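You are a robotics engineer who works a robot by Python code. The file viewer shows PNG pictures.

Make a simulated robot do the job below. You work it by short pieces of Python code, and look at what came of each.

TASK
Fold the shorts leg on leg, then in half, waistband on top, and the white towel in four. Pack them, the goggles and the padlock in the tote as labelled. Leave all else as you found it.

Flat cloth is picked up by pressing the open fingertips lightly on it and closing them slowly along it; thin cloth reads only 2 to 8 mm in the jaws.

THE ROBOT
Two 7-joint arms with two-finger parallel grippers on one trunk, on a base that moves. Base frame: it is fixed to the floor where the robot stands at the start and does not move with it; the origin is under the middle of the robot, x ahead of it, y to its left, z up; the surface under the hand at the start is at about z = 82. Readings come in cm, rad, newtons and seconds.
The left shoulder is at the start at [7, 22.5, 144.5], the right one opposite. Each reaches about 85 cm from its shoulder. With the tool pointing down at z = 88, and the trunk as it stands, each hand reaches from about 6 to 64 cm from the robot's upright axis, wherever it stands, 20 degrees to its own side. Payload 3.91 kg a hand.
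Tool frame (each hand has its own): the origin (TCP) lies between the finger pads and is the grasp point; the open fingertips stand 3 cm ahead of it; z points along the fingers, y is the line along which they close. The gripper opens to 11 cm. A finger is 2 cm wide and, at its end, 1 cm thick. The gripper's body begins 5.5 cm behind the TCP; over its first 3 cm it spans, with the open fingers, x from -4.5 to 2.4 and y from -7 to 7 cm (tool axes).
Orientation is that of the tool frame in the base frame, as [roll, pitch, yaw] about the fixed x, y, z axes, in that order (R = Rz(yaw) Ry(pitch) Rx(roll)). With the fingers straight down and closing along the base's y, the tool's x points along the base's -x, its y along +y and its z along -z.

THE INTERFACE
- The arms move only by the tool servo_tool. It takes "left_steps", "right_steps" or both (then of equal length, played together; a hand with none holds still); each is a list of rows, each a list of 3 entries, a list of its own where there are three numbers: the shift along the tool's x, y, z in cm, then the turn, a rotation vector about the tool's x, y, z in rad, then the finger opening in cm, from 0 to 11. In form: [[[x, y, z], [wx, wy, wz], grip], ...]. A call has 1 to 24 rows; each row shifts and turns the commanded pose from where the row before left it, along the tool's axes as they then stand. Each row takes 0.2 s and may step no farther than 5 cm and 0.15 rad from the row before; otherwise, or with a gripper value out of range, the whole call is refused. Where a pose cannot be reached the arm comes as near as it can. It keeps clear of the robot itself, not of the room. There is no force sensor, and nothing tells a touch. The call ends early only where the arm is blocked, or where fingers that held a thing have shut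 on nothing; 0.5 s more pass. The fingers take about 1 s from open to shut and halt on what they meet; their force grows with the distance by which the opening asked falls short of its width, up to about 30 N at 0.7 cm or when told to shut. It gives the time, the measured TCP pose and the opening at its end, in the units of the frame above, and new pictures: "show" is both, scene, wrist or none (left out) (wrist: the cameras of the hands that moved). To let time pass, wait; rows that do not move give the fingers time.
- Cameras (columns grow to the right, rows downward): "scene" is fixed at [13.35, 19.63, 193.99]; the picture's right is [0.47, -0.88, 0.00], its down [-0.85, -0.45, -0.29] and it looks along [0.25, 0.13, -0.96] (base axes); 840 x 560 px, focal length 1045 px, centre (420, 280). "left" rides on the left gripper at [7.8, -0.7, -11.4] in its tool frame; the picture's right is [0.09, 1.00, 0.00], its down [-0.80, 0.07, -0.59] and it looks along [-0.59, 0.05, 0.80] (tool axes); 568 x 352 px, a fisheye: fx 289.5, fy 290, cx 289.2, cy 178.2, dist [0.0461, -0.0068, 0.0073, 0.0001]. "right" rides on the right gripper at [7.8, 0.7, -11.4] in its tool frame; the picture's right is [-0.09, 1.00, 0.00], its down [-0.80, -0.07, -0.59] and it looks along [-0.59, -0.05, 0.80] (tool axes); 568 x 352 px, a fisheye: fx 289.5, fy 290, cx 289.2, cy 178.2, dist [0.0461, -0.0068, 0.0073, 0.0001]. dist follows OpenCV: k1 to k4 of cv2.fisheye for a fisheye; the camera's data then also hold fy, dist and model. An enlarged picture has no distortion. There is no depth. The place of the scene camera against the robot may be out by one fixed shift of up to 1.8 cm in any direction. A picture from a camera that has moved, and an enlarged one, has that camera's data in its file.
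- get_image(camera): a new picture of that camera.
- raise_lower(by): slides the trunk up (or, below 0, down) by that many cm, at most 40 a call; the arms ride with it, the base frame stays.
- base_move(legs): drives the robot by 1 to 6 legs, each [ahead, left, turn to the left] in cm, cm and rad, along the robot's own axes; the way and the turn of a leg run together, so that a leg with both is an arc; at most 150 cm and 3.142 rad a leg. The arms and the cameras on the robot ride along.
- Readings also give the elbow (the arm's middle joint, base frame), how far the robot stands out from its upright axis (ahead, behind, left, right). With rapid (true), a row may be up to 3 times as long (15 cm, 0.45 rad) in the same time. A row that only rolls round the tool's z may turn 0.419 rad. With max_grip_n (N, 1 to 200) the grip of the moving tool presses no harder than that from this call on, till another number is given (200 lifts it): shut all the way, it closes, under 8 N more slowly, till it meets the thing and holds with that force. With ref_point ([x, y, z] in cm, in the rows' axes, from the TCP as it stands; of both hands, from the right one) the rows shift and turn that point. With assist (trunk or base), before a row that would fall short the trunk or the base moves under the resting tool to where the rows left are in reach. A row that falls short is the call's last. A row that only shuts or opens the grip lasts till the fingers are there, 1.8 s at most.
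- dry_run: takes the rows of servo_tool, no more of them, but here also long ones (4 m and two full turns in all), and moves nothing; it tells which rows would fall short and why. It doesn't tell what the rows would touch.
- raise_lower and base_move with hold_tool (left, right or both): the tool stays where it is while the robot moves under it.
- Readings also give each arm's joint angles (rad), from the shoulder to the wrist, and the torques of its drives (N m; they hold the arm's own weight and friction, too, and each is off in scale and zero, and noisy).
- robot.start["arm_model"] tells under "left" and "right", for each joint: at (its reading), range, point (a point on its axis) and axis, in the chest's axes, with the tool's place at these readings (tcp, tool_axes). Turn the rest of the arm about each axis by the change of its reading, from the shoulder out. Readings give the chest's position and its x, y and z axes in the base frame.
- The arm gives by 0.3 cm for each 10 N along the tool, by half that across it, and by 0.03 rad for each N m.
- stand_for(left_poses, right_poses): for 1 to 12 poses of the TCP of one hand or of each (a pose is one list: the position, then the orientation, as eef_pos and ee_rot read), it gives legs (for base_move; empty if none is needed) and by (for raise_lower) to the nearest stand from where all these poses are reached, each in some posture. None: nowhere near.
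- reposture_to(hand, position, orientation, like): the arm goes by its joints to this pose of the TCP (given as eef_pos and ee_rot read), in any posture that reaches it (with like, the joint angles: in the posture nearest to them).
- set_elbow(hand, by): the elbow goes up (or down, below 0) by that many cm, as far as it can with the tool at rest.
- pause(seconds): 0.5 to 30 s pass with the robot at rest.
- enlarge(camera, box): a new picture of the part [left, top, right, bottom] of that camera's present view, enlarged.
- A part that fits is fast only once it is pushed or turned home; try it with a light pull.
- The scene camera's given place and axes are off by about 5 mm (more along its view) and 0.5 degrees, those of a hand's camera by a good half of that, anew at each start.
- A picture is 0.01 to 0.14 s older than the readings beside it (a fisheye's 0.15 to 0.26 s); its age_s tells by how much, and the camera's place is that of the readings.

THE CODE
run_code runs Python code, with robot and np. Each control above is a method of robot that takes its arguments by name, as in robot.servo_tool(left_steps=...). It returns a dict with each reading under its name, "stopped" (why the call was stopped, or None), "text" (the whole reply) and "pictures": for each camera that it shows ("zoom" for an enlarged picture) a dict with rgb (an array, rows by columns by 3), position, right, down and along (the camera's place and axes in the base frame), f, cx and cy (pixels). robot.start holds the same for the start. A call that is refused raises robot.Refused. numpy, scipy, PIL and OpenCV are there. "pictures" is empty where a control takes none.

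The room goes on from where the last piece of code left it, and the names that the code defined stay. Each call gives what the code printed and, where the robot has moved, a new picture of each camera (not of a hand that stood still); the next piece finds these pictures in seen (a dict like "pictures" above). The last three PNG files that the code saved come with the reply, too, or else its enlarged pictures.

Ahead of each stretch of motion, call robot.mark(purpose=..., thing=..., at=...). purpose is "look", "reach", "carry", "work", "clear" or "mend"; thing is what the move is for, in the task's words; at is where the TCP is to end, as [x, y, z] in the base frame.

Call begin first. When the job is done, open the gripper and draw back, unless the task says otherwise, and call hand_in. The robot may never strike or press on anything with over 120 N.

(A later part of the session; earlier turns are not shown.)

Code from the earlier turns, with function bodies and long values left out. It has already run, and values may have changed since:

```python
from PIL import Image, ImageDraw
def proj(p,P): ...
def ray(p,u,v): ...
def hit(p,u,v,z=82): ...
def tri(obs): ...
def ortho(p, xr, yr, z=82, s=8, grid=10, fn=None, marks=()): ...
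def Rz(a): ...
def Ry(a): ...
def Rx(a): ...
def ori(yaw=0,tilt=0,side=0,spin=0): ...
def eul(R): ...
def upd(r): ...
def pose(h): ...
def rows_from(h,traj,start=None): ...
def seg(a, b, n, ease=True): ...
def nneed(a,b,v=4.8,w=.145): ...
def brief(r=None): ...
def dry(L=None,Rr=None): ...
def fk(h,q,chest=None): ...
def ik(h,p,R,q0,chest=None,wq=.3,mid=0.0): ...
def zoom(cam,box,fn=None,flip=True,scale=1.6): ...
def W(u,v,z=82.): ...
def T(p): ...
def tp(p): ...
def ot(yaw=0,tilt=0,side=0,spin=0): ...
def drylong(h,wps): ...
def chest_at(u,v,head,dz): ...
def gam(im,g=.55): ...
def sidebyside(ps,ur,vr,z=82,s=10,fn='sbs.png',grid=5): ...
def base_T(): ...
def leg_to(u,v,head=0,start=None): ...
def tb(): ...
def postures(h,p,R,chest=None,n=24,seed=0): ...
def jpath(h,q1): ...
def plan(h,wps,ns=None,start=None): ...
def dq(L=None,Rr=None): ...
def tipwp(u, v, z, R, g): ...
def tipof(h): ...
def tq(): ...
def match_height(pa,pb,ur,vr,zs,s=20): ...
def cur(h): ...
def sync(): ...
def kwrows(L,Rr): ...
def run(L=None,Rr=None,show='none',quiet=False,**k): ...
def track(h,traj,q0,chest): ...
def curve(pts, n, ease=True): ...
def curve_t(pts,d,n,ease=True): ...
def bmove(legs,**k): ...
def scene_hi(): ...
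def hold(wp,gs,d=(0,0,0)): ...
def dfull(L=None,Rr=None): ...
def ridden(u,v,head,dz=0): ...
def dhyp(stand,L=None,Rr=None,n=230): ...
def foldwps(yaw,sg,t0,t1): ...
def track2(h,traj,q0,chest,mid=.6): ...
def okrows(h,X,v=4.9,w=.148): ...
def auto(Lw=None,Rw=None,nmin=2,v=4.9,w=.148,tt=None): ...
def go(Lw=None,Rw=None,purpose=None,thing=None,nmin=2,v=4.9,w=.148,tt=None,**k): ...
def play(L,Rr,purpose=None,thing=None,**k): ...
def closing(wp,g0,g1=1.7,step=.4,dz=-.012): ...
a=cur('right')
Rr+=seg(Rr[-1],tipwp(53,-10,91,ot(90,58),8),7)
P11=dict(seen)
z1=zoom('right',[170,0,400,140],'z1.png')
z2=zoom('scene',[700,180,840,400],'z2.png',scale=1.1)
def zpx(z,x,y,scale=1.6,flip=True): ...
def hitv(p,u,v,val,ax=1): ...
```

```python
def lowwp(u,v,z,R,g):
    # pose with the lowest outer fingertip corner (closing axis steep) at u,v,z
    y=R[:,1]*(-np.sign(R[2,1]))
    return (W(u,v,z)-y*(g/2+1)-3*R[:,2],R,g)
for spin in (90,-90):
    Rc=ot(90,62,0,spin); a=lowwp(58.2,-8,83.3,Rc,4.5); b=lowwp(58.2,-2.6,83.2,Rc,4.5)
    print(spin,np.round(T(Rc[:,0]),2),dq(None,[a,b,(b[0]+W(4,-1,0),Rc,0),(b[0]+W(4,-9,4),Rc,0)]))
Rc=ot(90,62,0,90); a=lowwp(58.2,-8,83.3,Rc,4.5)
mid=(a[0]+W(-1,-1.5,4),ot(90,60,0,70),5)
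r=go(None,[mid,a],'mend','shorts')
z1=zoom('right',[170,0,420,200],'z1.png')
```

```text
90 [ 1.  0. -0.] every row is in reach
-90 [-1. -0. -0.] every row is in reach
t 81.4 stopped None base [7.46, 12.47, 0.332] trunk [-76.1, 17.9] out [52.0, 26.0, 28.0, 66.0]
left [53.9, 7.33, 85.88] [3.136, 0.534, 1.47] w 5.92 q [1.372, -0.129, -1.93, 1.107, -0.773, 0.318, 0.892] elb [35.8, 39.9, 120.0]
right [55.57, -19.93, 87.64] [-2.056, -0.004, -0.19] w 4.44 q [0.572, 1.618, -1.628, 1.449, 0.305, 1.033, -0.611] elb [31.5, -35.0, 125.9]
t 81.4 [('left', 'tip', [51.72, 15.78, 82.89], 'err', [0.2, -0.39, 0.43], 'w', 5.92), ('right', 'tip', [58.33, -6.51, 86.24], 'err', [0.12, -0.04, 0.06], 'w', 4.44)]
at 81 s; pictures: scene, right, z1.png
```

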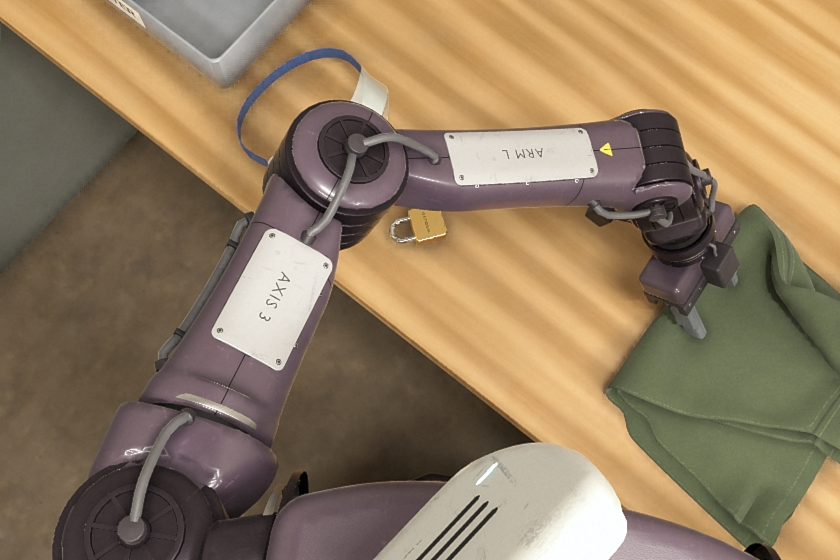

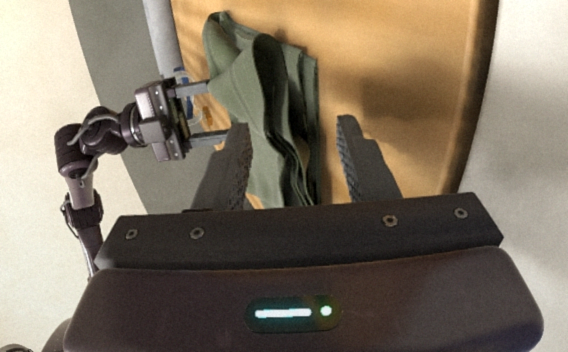

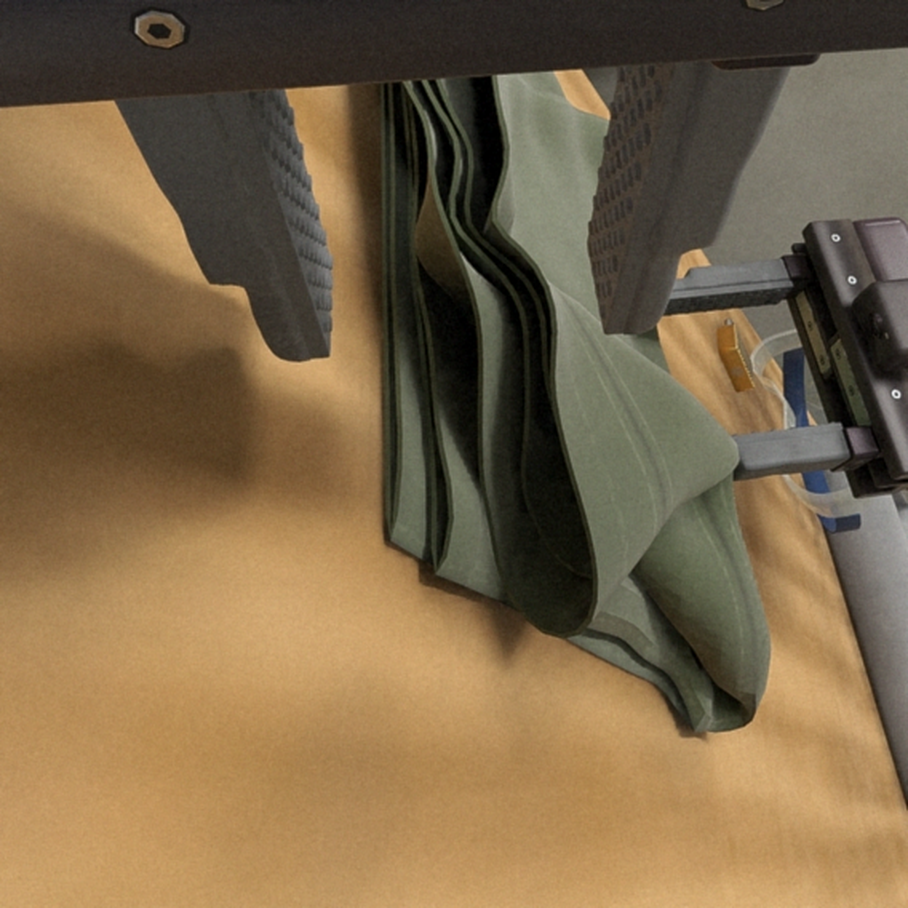

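```python
z1b=z1
pA=P11['right']
# the earlier enlarged picture was overwritten; rebuild its rays from the stored fisheye picture
def show(p,box,s,fn):
    im=Image.fromarray(p['rgb']).crop(box); im=im.resize((im.width*s,im.height*s),Image.BICUBIC); im.save(fn)
for nm,(x,y) in dict(hemfar=(388,541),hemtop=(437,573),tubeend=(575,636),under=(482,470),under2=(478,330),top=(572,470)).items():
    px=zpx(z1b,x,y); print(nm,[np.round(hitv(z1b,*px,vv),1).tolist() for vv in(-2,-3.3,-4.5,-5.5)])
def line_int(c1,p1,p2,px):
    c=np.array(c1); d=np.array(p1)-c; d/=np.linalg.norm(d); q=tp(p2); e=ray(q,*px); A=np.array([d,-e]).T
    t=np.linalg.lstsq(A,q['position']-c,rcond=None)[0]; return np.round(c+d*t[0],1),np.round(q['position']+e*t[1],1)
c1=[52.52,-26.39,92.78]
print(line_int(c1,[60.9,-3.3,82.1],z1b,zpx(z1b,388,541)))
print(line_int(c1,[60.3,-4.5,85.8],z1b,zpx(z1b,575,636)))
print(line_int(c1,[60.8,-3.3,83.0],z1b,zpx(z1b,437,573)))
print(line_int(c1,[58.7,-4.5,84.5],z1b,zpx(z1b,484,500)))
```

```text
hemfar [[61.3, -2.0, 81.3], [61.7, -3.3, 82.1], [62.0, -4.5, 82.9], [62.3, -5.5, 83.5]]
hemtop [[62.2, -2.0, 82.5], [62.5, -3.3, 83.2], [62.8, -4.5, 83.9], [63.0, -5.5, 84.5]]
tubeend [[63.8, -2.0, 85.4], [64.0, -3.3, 85.9], [64.1, -4.5, 86.4], [64.3, -5.5, 86.8]]
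under [[60.3, -2.0, 83.8], [60.7, -3.3, 84.4], [61.1, -4.5, 85.0], [61.5, -5.5, 85.5]]
under2 [[57.0, -2.0, 84.0], [57.7, -3.3, 84.6], [58.3, -4.5, 85.2], [58.8, -5.5, 85.7]]
top [[60.8, -2.0, 85.8], [61.2, -3.3, 86.3], [61.5, -4.5, 86.8], [61.9, -5.5, 87.1]]
(array([61.3, -2.1, 81.6]), array([61.4, -2.2, 81.4]))
(array([63.1,  3.2, 83.3]), array([63. ,  3.2, 83.3]))
(array([61.8, -0.5, 81.8]), array([61.8, -0.5, 81.7]))
(array([60.1,  0.6, 82.6]), array([60.2,  0.6, 82.5]))
at 81 s; pictures: none, as the robot has not moved
```

```python
RC=ot(108,15)
r=go(None,[tipwp(59.5,-4.5,89.5,ot(98,42,0,50),5),tipwp(60.5,1,90,RC,5.5)],'mend','shorts')
P12=dict(right=robot.get_image(camera='right')['pictures']['right'])
ortho(tp(P12['right']),(42,72),(-9,24),z=84.3,s=28,grid=5,fn='o_r.png');
z1=zoom('right',[130,0,450,200],'z1.png')
```

```text
t 84.6 stopped None base [7.45, 12.47, 0.332] trunk [-76.1, 17.9] out [52.0, 26.0, 28.0, 58.0]
left [53.91, 7.34, 85.88] [3.136, 0.534, 1.47] w 5.92 q [1.374, -0.129, -1.93, 1.108, -0.773, 0.316, 0.894] elb [35.8, 39.9, 120.0]
right [59.84, -11.14, 93.22] [3.142, 0.26, -1.445] w 5.45 q [0.904, 1.421, -1.07, 1.754, -1.302, 0.106, 0.506] elb [36.2, -32.6, 123.4]
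t 84.6 [('left', 'tip', [51.73, 15.79, 82.89], 'err', [0.21, -0.38, 0.43], 'w', 5.92), ('right', 'tip', [60.63, 1.0, 90.12], 'err', [0.13, 0.01, 0.12], 'w', 5.45)]
at 85 s; pictures: scene, right, o_r.png, z1.png
```

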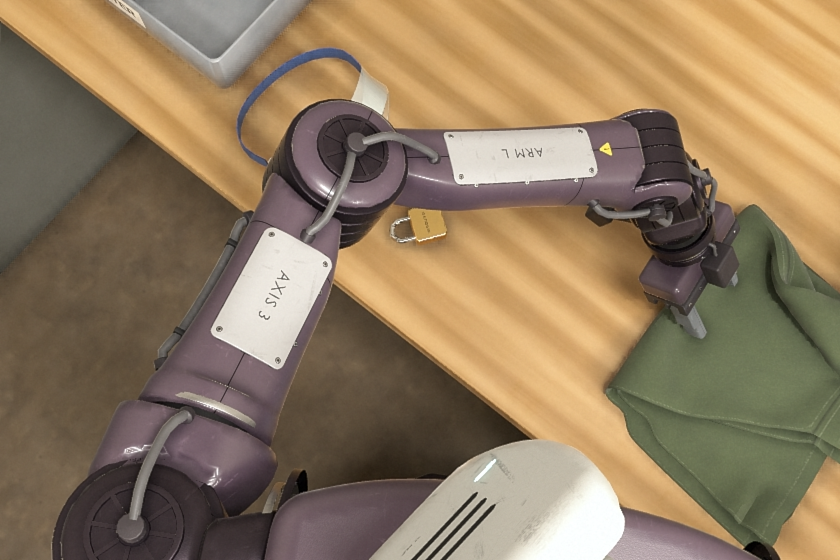

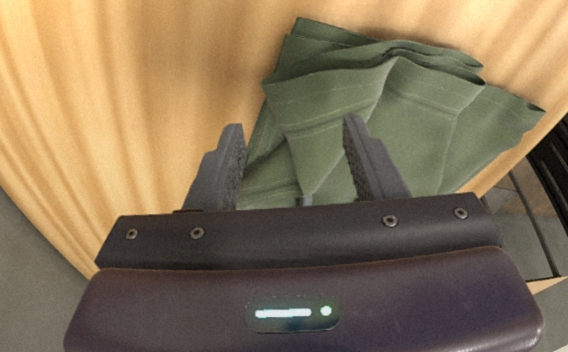

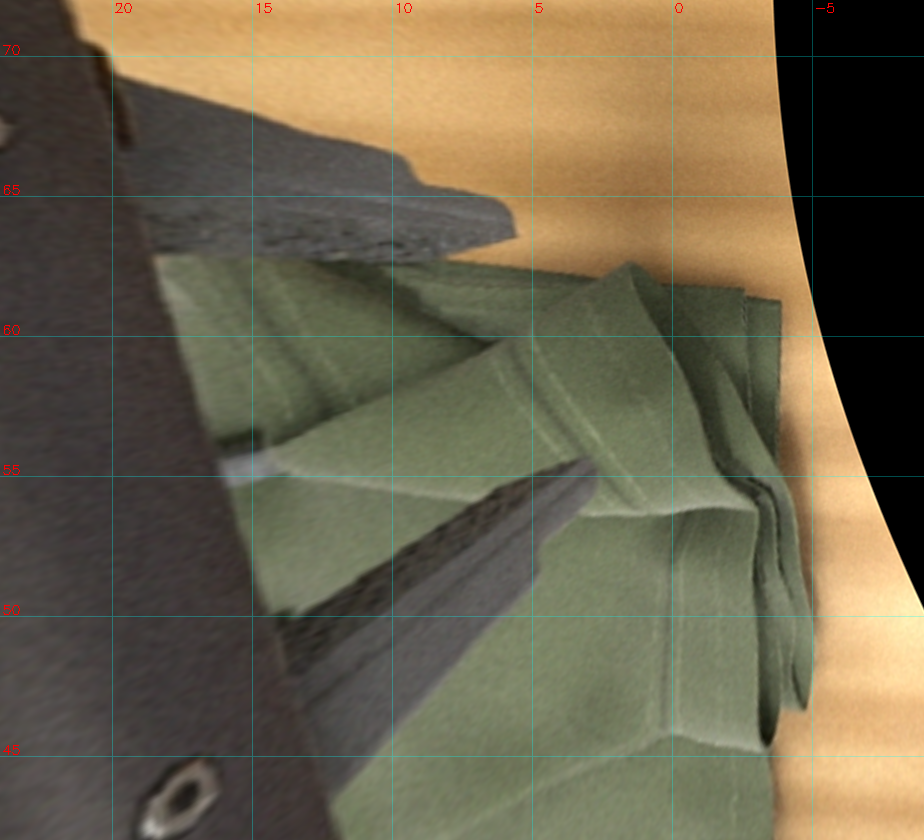

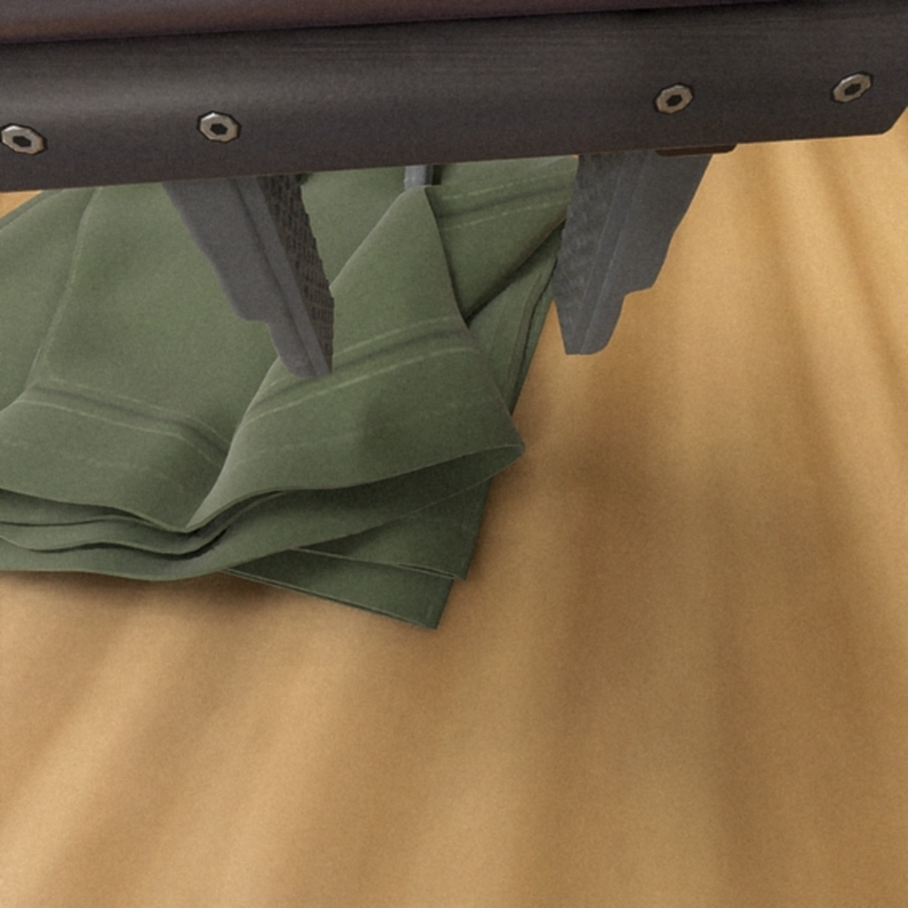

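```python
RC=ot(118,12); e=np.array([np.cos(np.radians(28)),np.sin(np.radians(28))]); inn=np.array([57.3,1.2])
def cw(g,z=83.0,gc=None):
    c=inn+e*g/2; return tipwp(c[0],c[1],z,RC,g if gc is None else gc)
Rr=plan('right',[cw(6,85.5),cw(6,82.9)],[3,3])
r=play(None,Rr,'mend','shorts',quiet=True)
gs=[5.5,5,4.5,4,3.5,3,2.5,2,0,0,0,0]; ga=[6,5.6,5.1,4.6,4.1,3.6,3.1,2.6,2,1.4,1.1,1.0]
Rr=[cw(a_,82.9+.005*i,g) for i,(g,a_) in enumerate(zip(gs,ga))]
r=play(None,Rr); z1=zoom('right',[130,0,450,200],'z1.png')
```

```text
t 86.1 [('left', 'tip', [51.72, 15.79, 82.9], 'err', [0.2, -0.38, 0.44], 'w', 5.92), ('right', 'tip', [60.07, 2.59, 83.09], 'err', [0.13, -0.03, 0.19], 'w', 6.03)]
t 89.2 stopped None base [7.46, 12.47, 0.332] trunk [-76.1, 17.9] out [52.0, 26.0, 28.0, 58.0]
left [53.9, 7.33, 85.88] [3.136, 0.534, 1.47] w 5.92 q [1.374, -0.131, -1.93, 1.107, -0.773, 0.316, 0.892] elb [35.8, 39.9, 120.0]
right [57.5, -10.04, 86.22] [-3.136, 0.215, -1.274] w 0.64 q [0.791, 1.349, -1.14, 1.737, -1.182, -0.01, 0.346] elb [37.0, -31.8, 121.2]
t 89.2 [('left', 'tip', [51.72, 15.78, 82.89], 'err', [0.2, -0.39, 0.43], 'w', 5.92), ('right', 'tip', [58.08, 1.49, 83.12], 'err', [0.33, 0.03, 0.16], 'w', 0.64)]
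at 89 s; pictures: scene, right, z1.png
```

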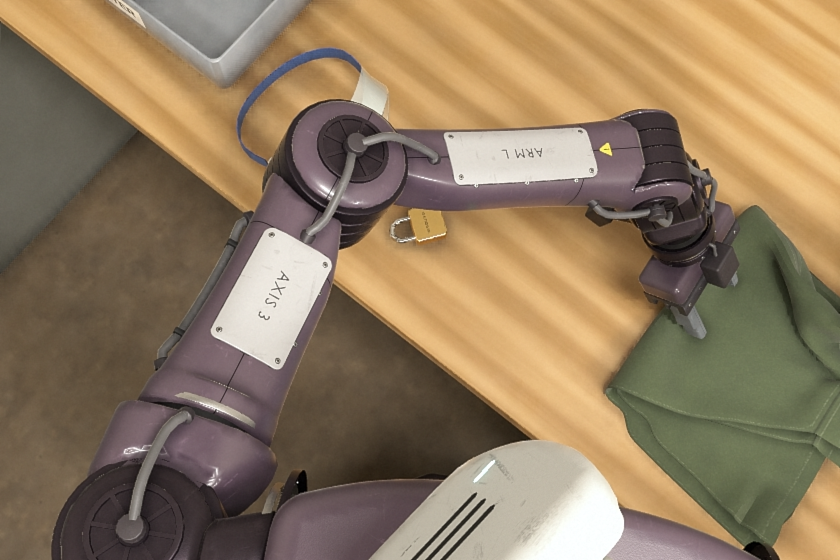

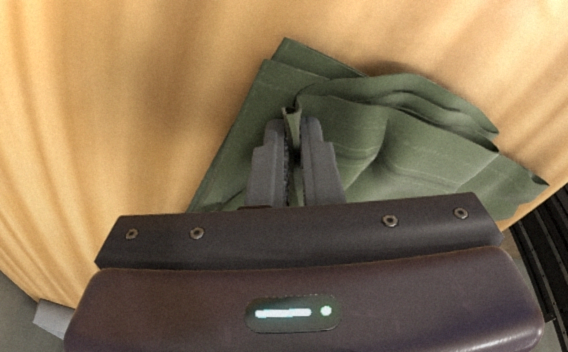

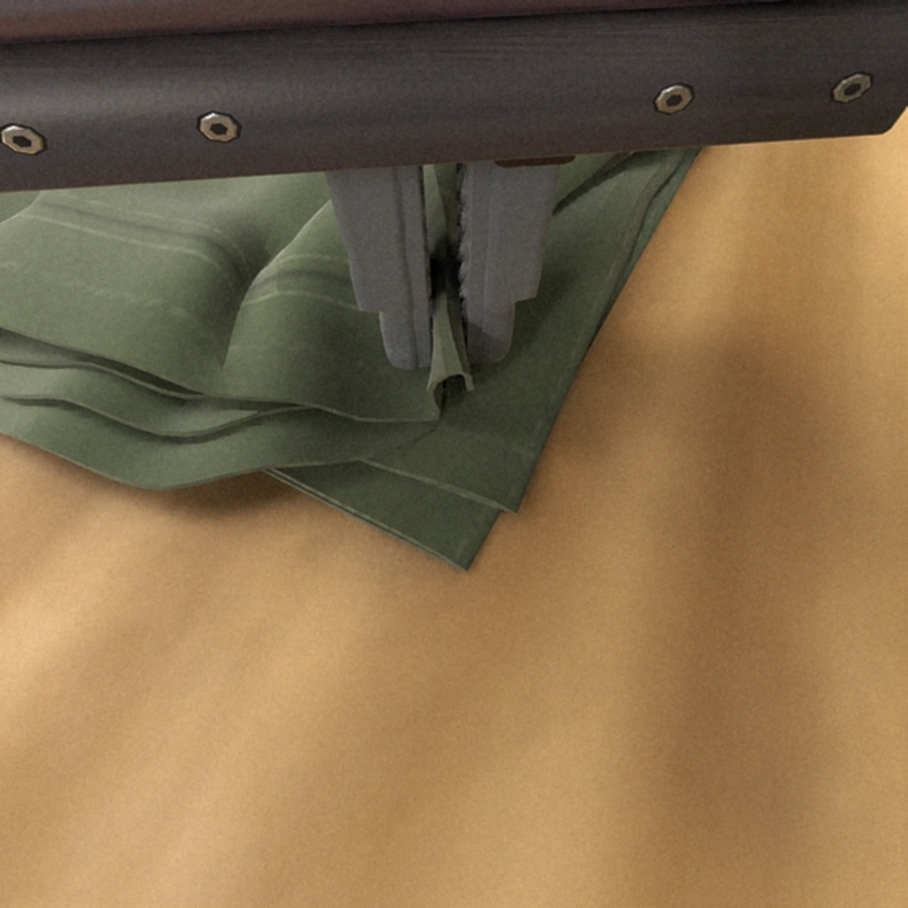

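```python
r=go(None,[tipwp(58.8,0.5,84.2,ot(110,12),0),tipwp(61,-2.6,84.2,ot(90,12),0)],'mend','shorts',nmin=7); tq()
z1=zoom('right',[130,0,450,200],'z1.png'); z2=zoom('scene',[660,180,840,460],'z2.png',scale=1.1)
```

```text
t 91.1 stopped None base [7.45, 12.48, 0.332] trunk [-76.1, 17.9] out [52.0, 26.0, 28.0, 58.0]
left [53.91, 7.3, 85.89] [3.135, 0.536, 1.468] w 5.92 q [1.372, -0.131, -1.93, 1.107, -0.771, 0.316, 0.892] elb [35.8, 39.9, 120.0]
right [59.41, -14.44, 87.33] [3.14, 0.218, -1.759] w 0.61 q [0.733, 1.466, -1.103, 1.733, -1.072, 0.026, 0.735] elb [34.8, -33.3, 123.4]
t 91.1 [('left', 'tip', [51.74, 15.75, 82.9], 'err', [0.22, -0.42, 0.44], 'w', 5.92), ('right', 'tip', [61.06, -2.4, 84.23], 'err', [0.06, 0.17, 0.03], 'w', 0.61)]
left tip [51.74 15.75 82.9 ] w 5.92 tau [10.85, 2.12, -0.1, -1.57, -1.27, -0.91, 0.15]
right tip [61.06 -2.4  84.23] w 0.61 tau [9.05, 11.57, 7.21, -1.6, 0.02, -0.68, -0.13]
at 91 s; pictures: scene, right, z1.png, z2.png
```

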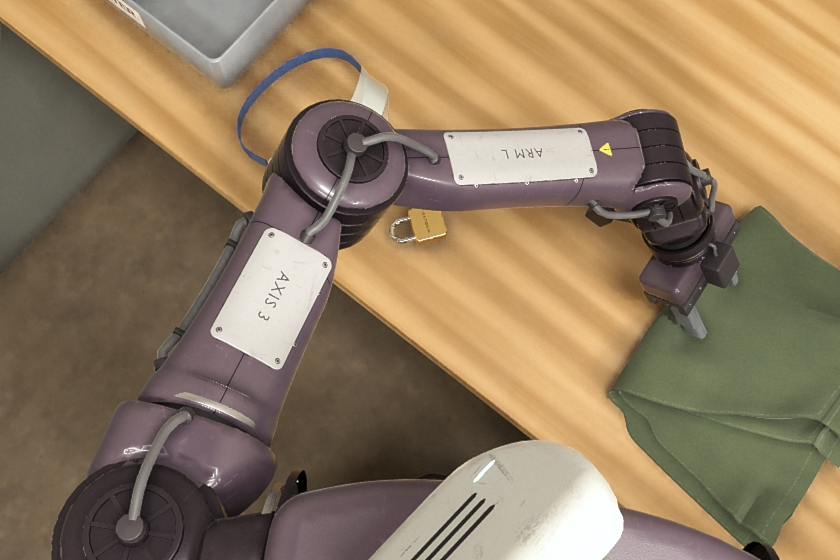

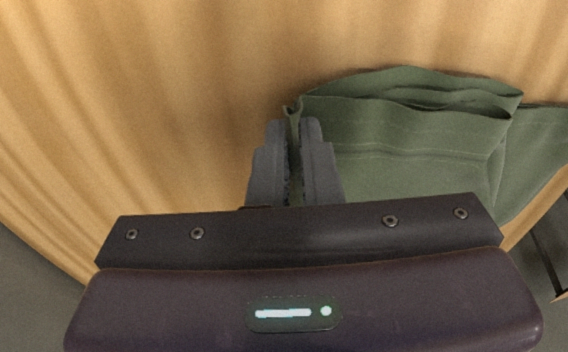

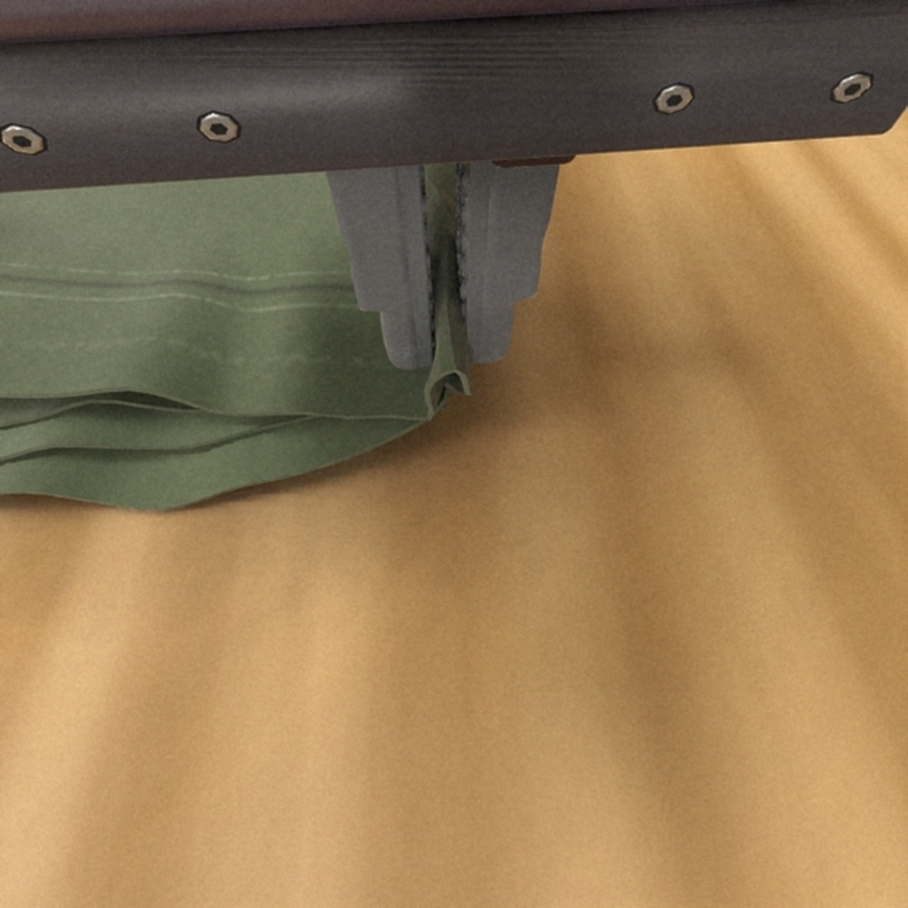

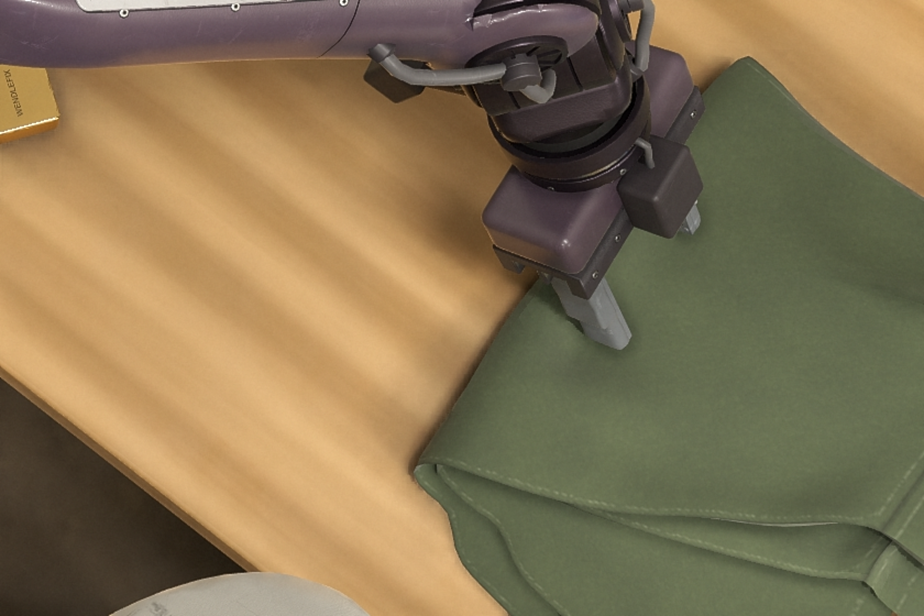

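```python
def rel(x,y,z,yaw=0,tilt=0,g=6,spin=0,side=0,stand=None):
    u0,v0,h0=stand or base_T(); p=np.array([u0,v0,0])+Rz(h0)@np.array([x,y,z])
    return tipwp(p[0],p[1],p[2],ot(h0+yaw,tilt,side,spin),g)
a=cur('right'); l=cur('left')
R1=[(a[0]+W(d,0,0),a[1],g) for d,g in[(.1,1.5),(.5,2.5),(1,3.5),(1.5,4.5),(1.8,5)]]
L1=[l]*5
Lw=[(l[0]+W(0,2,7),l[1],6),rel(34,20,100,-35,12)]; Rw=[(R1[-1][0]+W(0,-.5,8),a[1],5.5),rel(48,-24,102,0,25)]
L2=curve_t([l]+Lw,[0,.25,1],16); R2=curve_t([R1[-1]]+Rw,[0,.25,1],16)
print(okrows('left',L1+L2),okrows('right',R1+R2))
r=play(L1+L2,R1+R2,'clear','shorts')
```

```text
True True
t 96.8 stopped None base [7.46, 12.47, 0.332] trunk [-76.1, 17.9] out [49.0, 26.0, 56.0, 56.0]
left [32.48, 42.56, 103.06] [3.14, 0.209, 2.861] w 5.97 q [1.897, 1.23, -1.792, 2.517, -1.37, 0.0, 2.244] elb [8.4, 65.7, 129.9]
right [59.5, 5.11, 105.07] [-3.138, 0.436, -2.807] w 5.92 q [1.538, 1.129, -1.41, 2.185, -1.464, -0.318, 2.595] elb [43.8, -26.7, 126.3]
t 96.8 [('left', 'tip', [24.55, 47.84, 99.96], 'err', [0.02, -0.08, -0.04], 'w', 5.97), ('right', 'tip', [58.59, 16.79, 102.01], 'err', [0.03, 0.1, 0.01], 'w', 5.92)]
at 97 s; pictures: scene, right, left
```

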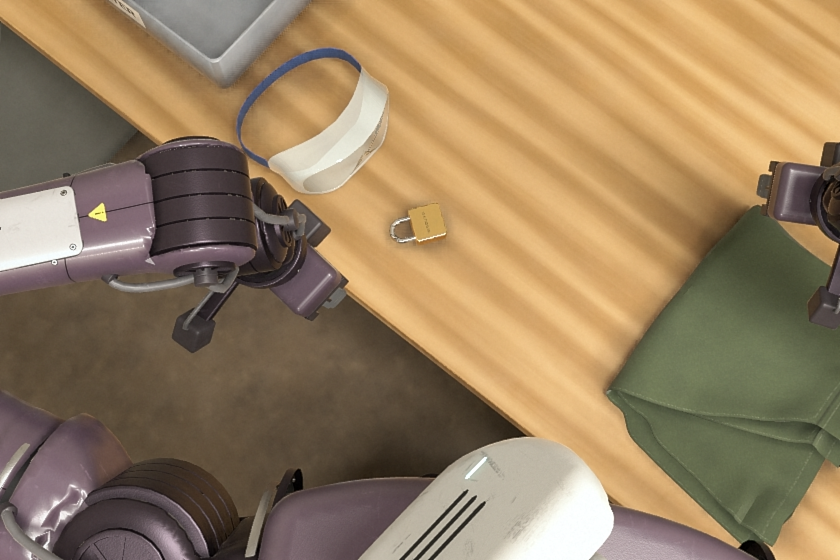

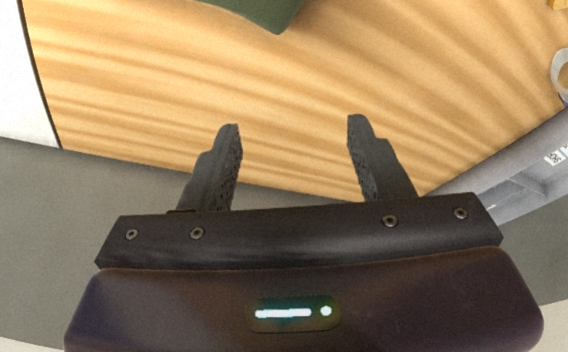

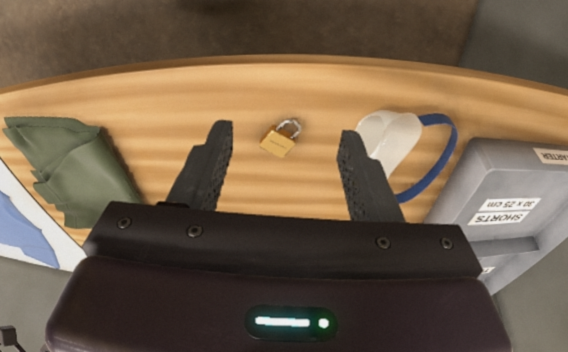

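```python
P13=dict(seen)
z1=zoom('left',[0,80,170,250],'z1.png')
Image.fromarray(gam(ortho(tp(P13['left']),(-20,110),(-190,130),z=0,s=3.5,grid=20))).save('o_f.png')
sidebyside([P13['scene'],z1],(28,70),(-12,26),z=83.5,s=16)
```

```text
at 97 s; pictures: z1.png, o_f.png, sbs.png
```

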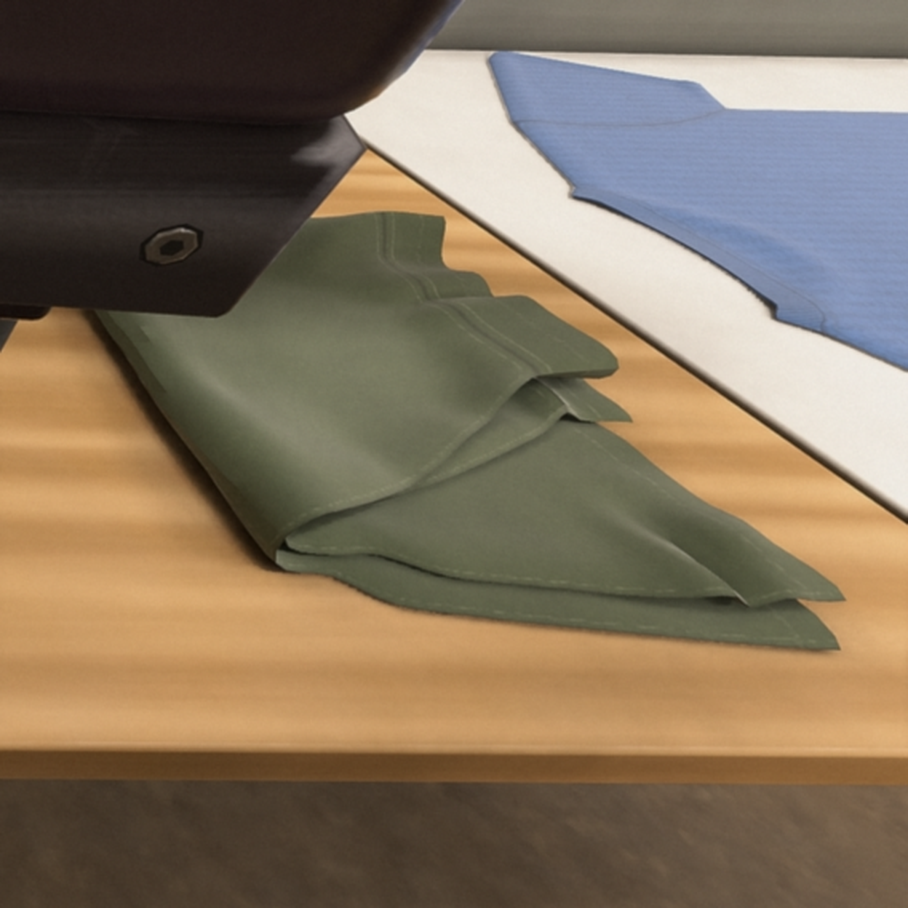

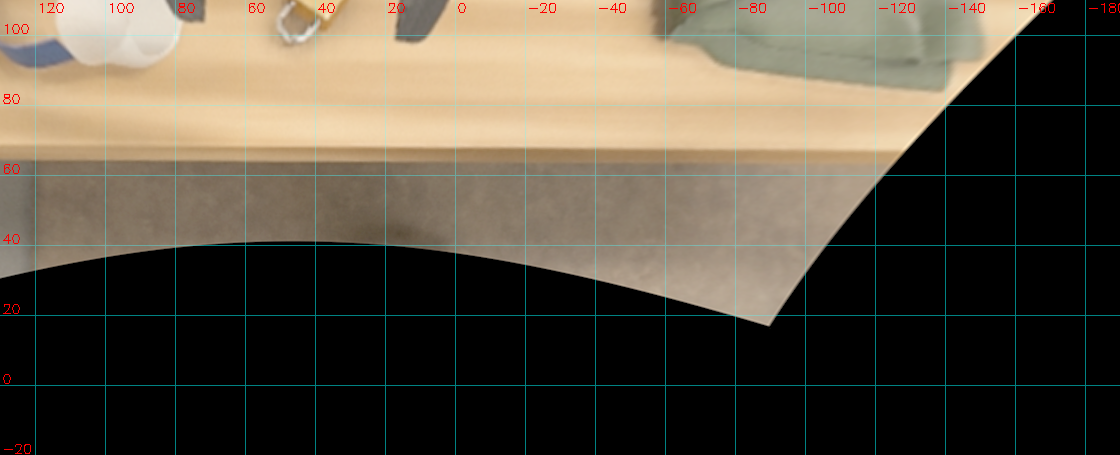

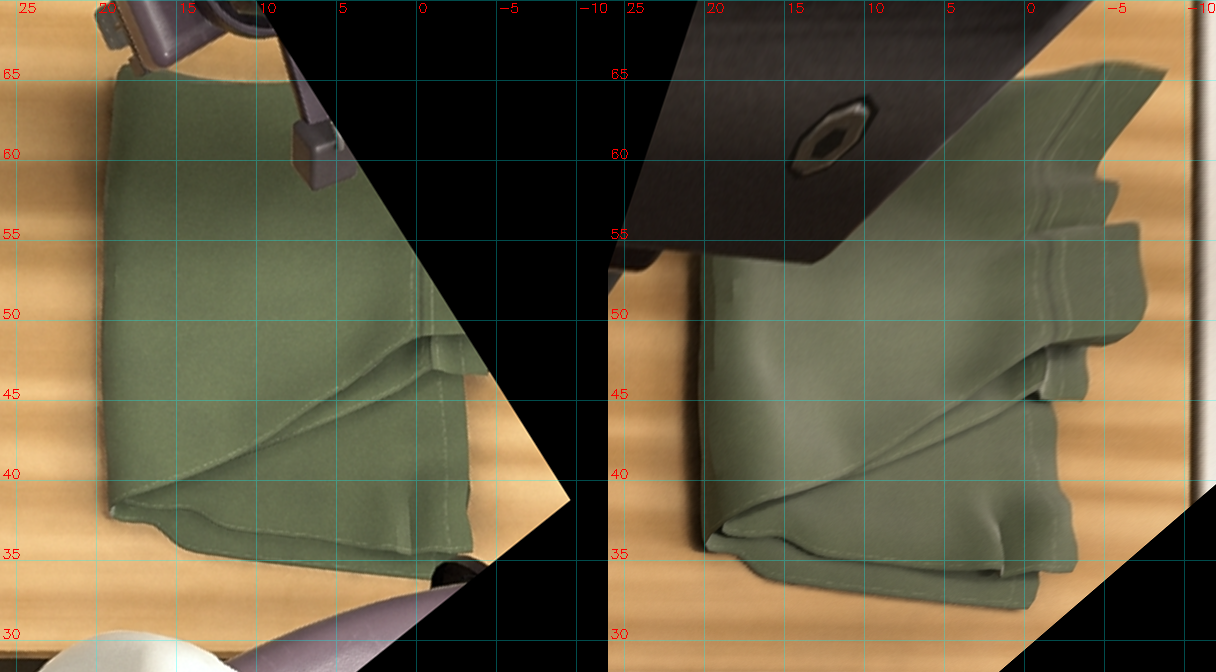

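```python
robot.mark(purpose='reach',thing='white towel',at=W(84,-121,90).tolist())
r=bmove([leg_to(20,-97,0)])
P14={c:robot.get_image(camera=c)['pictures'][c] for c in('left','right')}
```

```text
t 103.0 stopped None base [0.87, -97.94, -0.191] trunk [-76.0, 18.0] out [49.0, 26.0, 56.0, 56.0]
left [37.94, -84.23, 103.06] [-3.142, 0.209, 2.335] w 5.97 q [1.897, 1.229, -1.792, 2.515, -1.37, 0.0, 2.244] elb [28.7, -52.21, 129.9]
right [42.54, -130.2, 105.08] [-3.138, 0.436, 2.951] w 5.92 q [1.538, 1.129, -1.41, 2.185, -1.464, -0.318, 2.594] elb [13.0, -149.9, 126.3]
base(T) [ 19.21 -96.04  -0.14] [('left', [53.05, -75.63, 103.06], 5.97), ('right', [66.18, -119.92, 105.08], 5.92)]
at 103 s; pictures: scene, right, left
```

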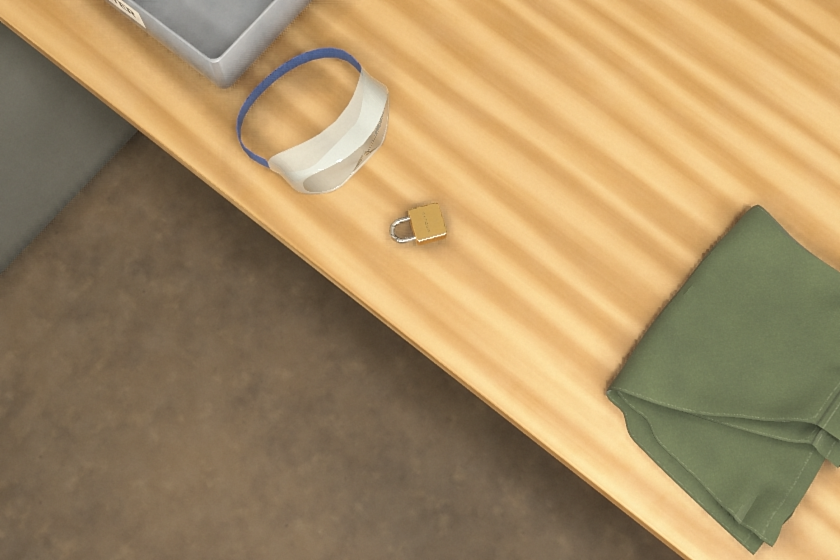

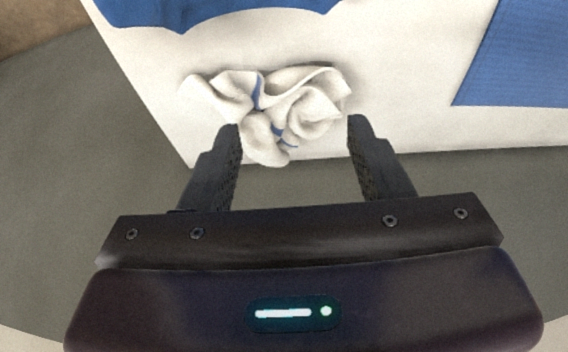

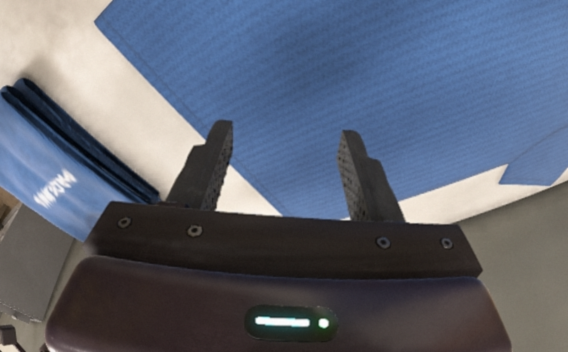

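```python
P14['scene']=seen['scene']
zt1=zoom('right',[170,40,370,185],'z1.png',scale=2)
ortho(tp(zt1),(68,104),(-140,-104),z=84,s=28,grid=5,fn='o_r.png');
```

```text
at 103 s; pictures: z1.png, o_r.png
```

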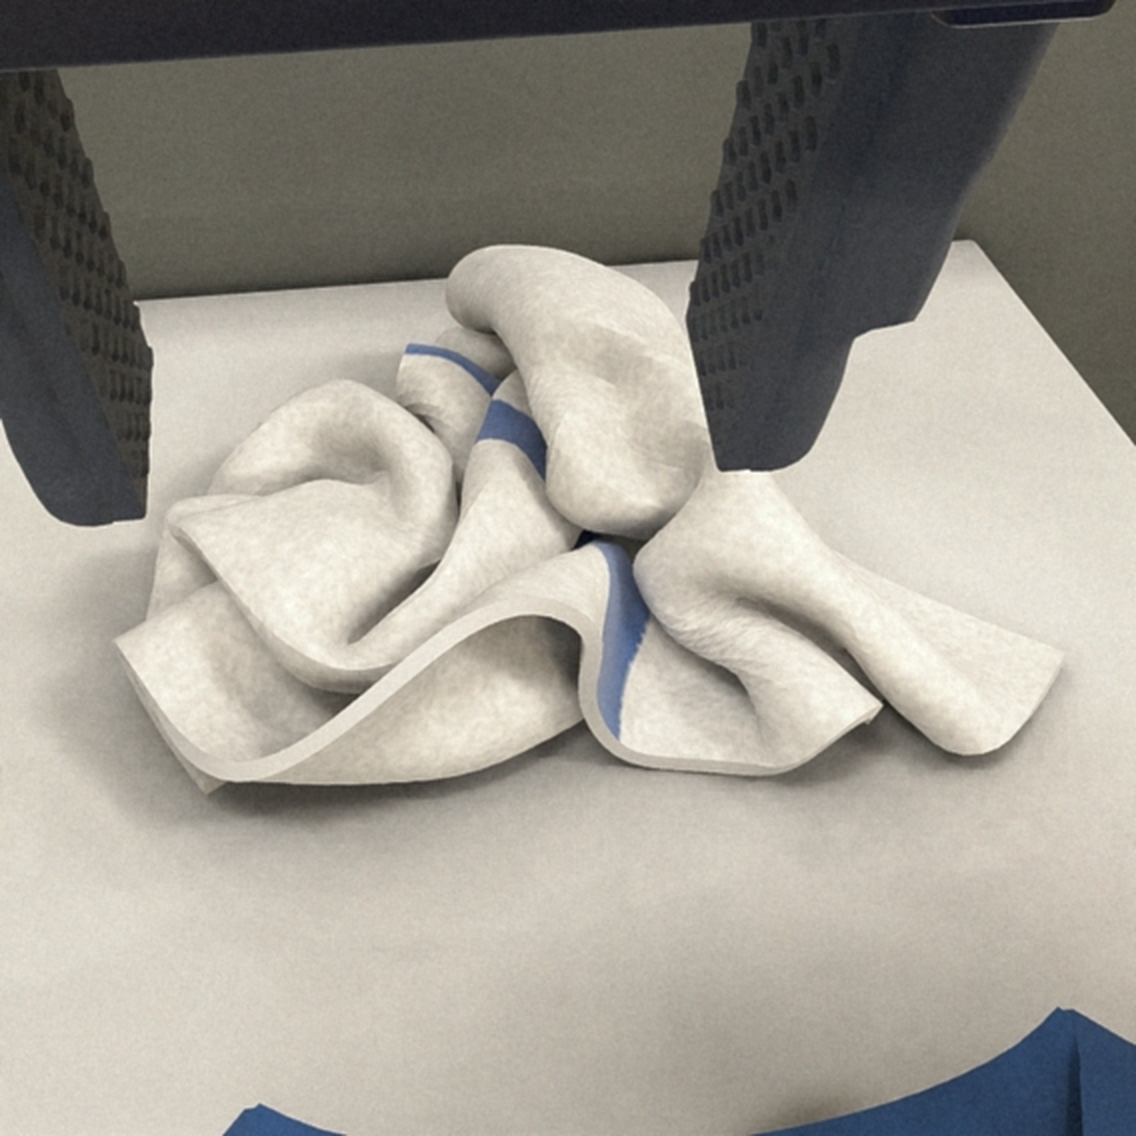

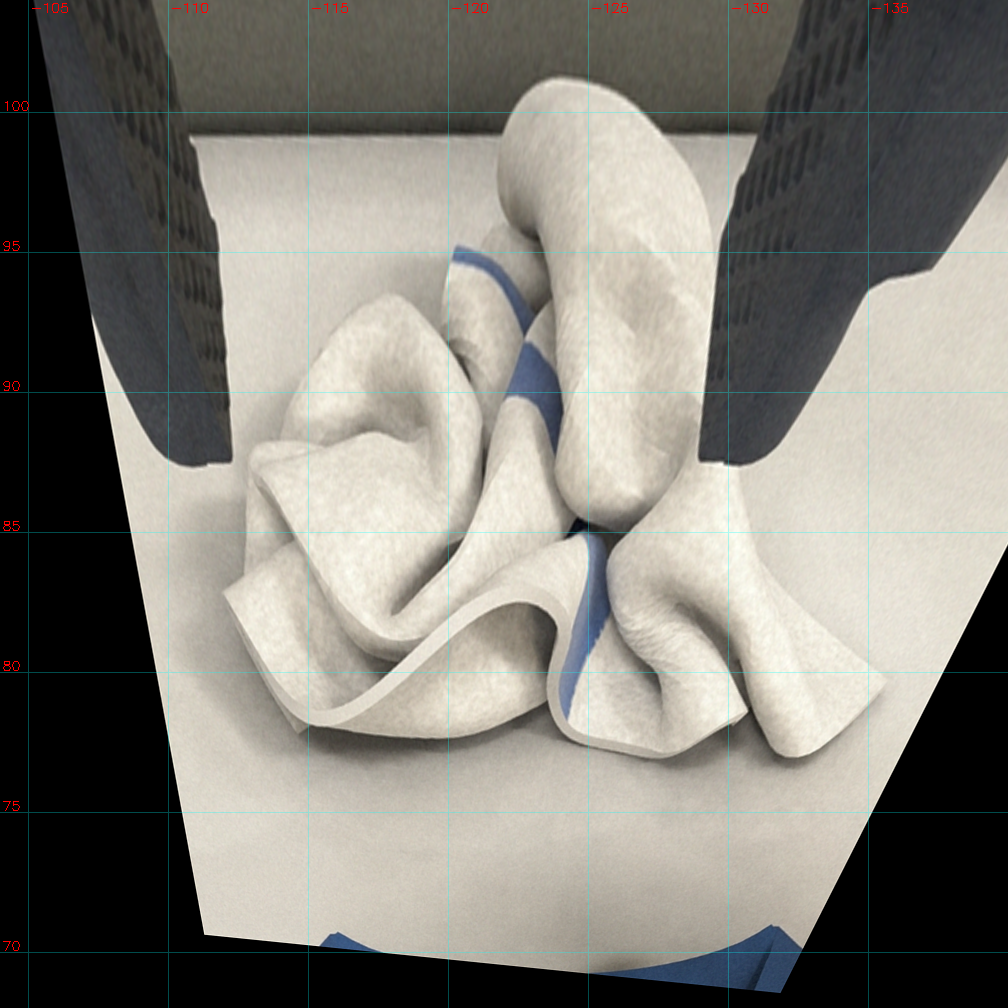

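```python
zt2=zoom('right',[175,50,265,125],'z1.png',scale=1.7)
zt3=zoom('right',[285,50,365,130],'z2.png',scale=1.7)
zt4=zoom('right',[235,95,315,175],'z3.png',scale=1.7)
```

```text
at 103 s; pictures: z1.png, z2.png, z3.png
```

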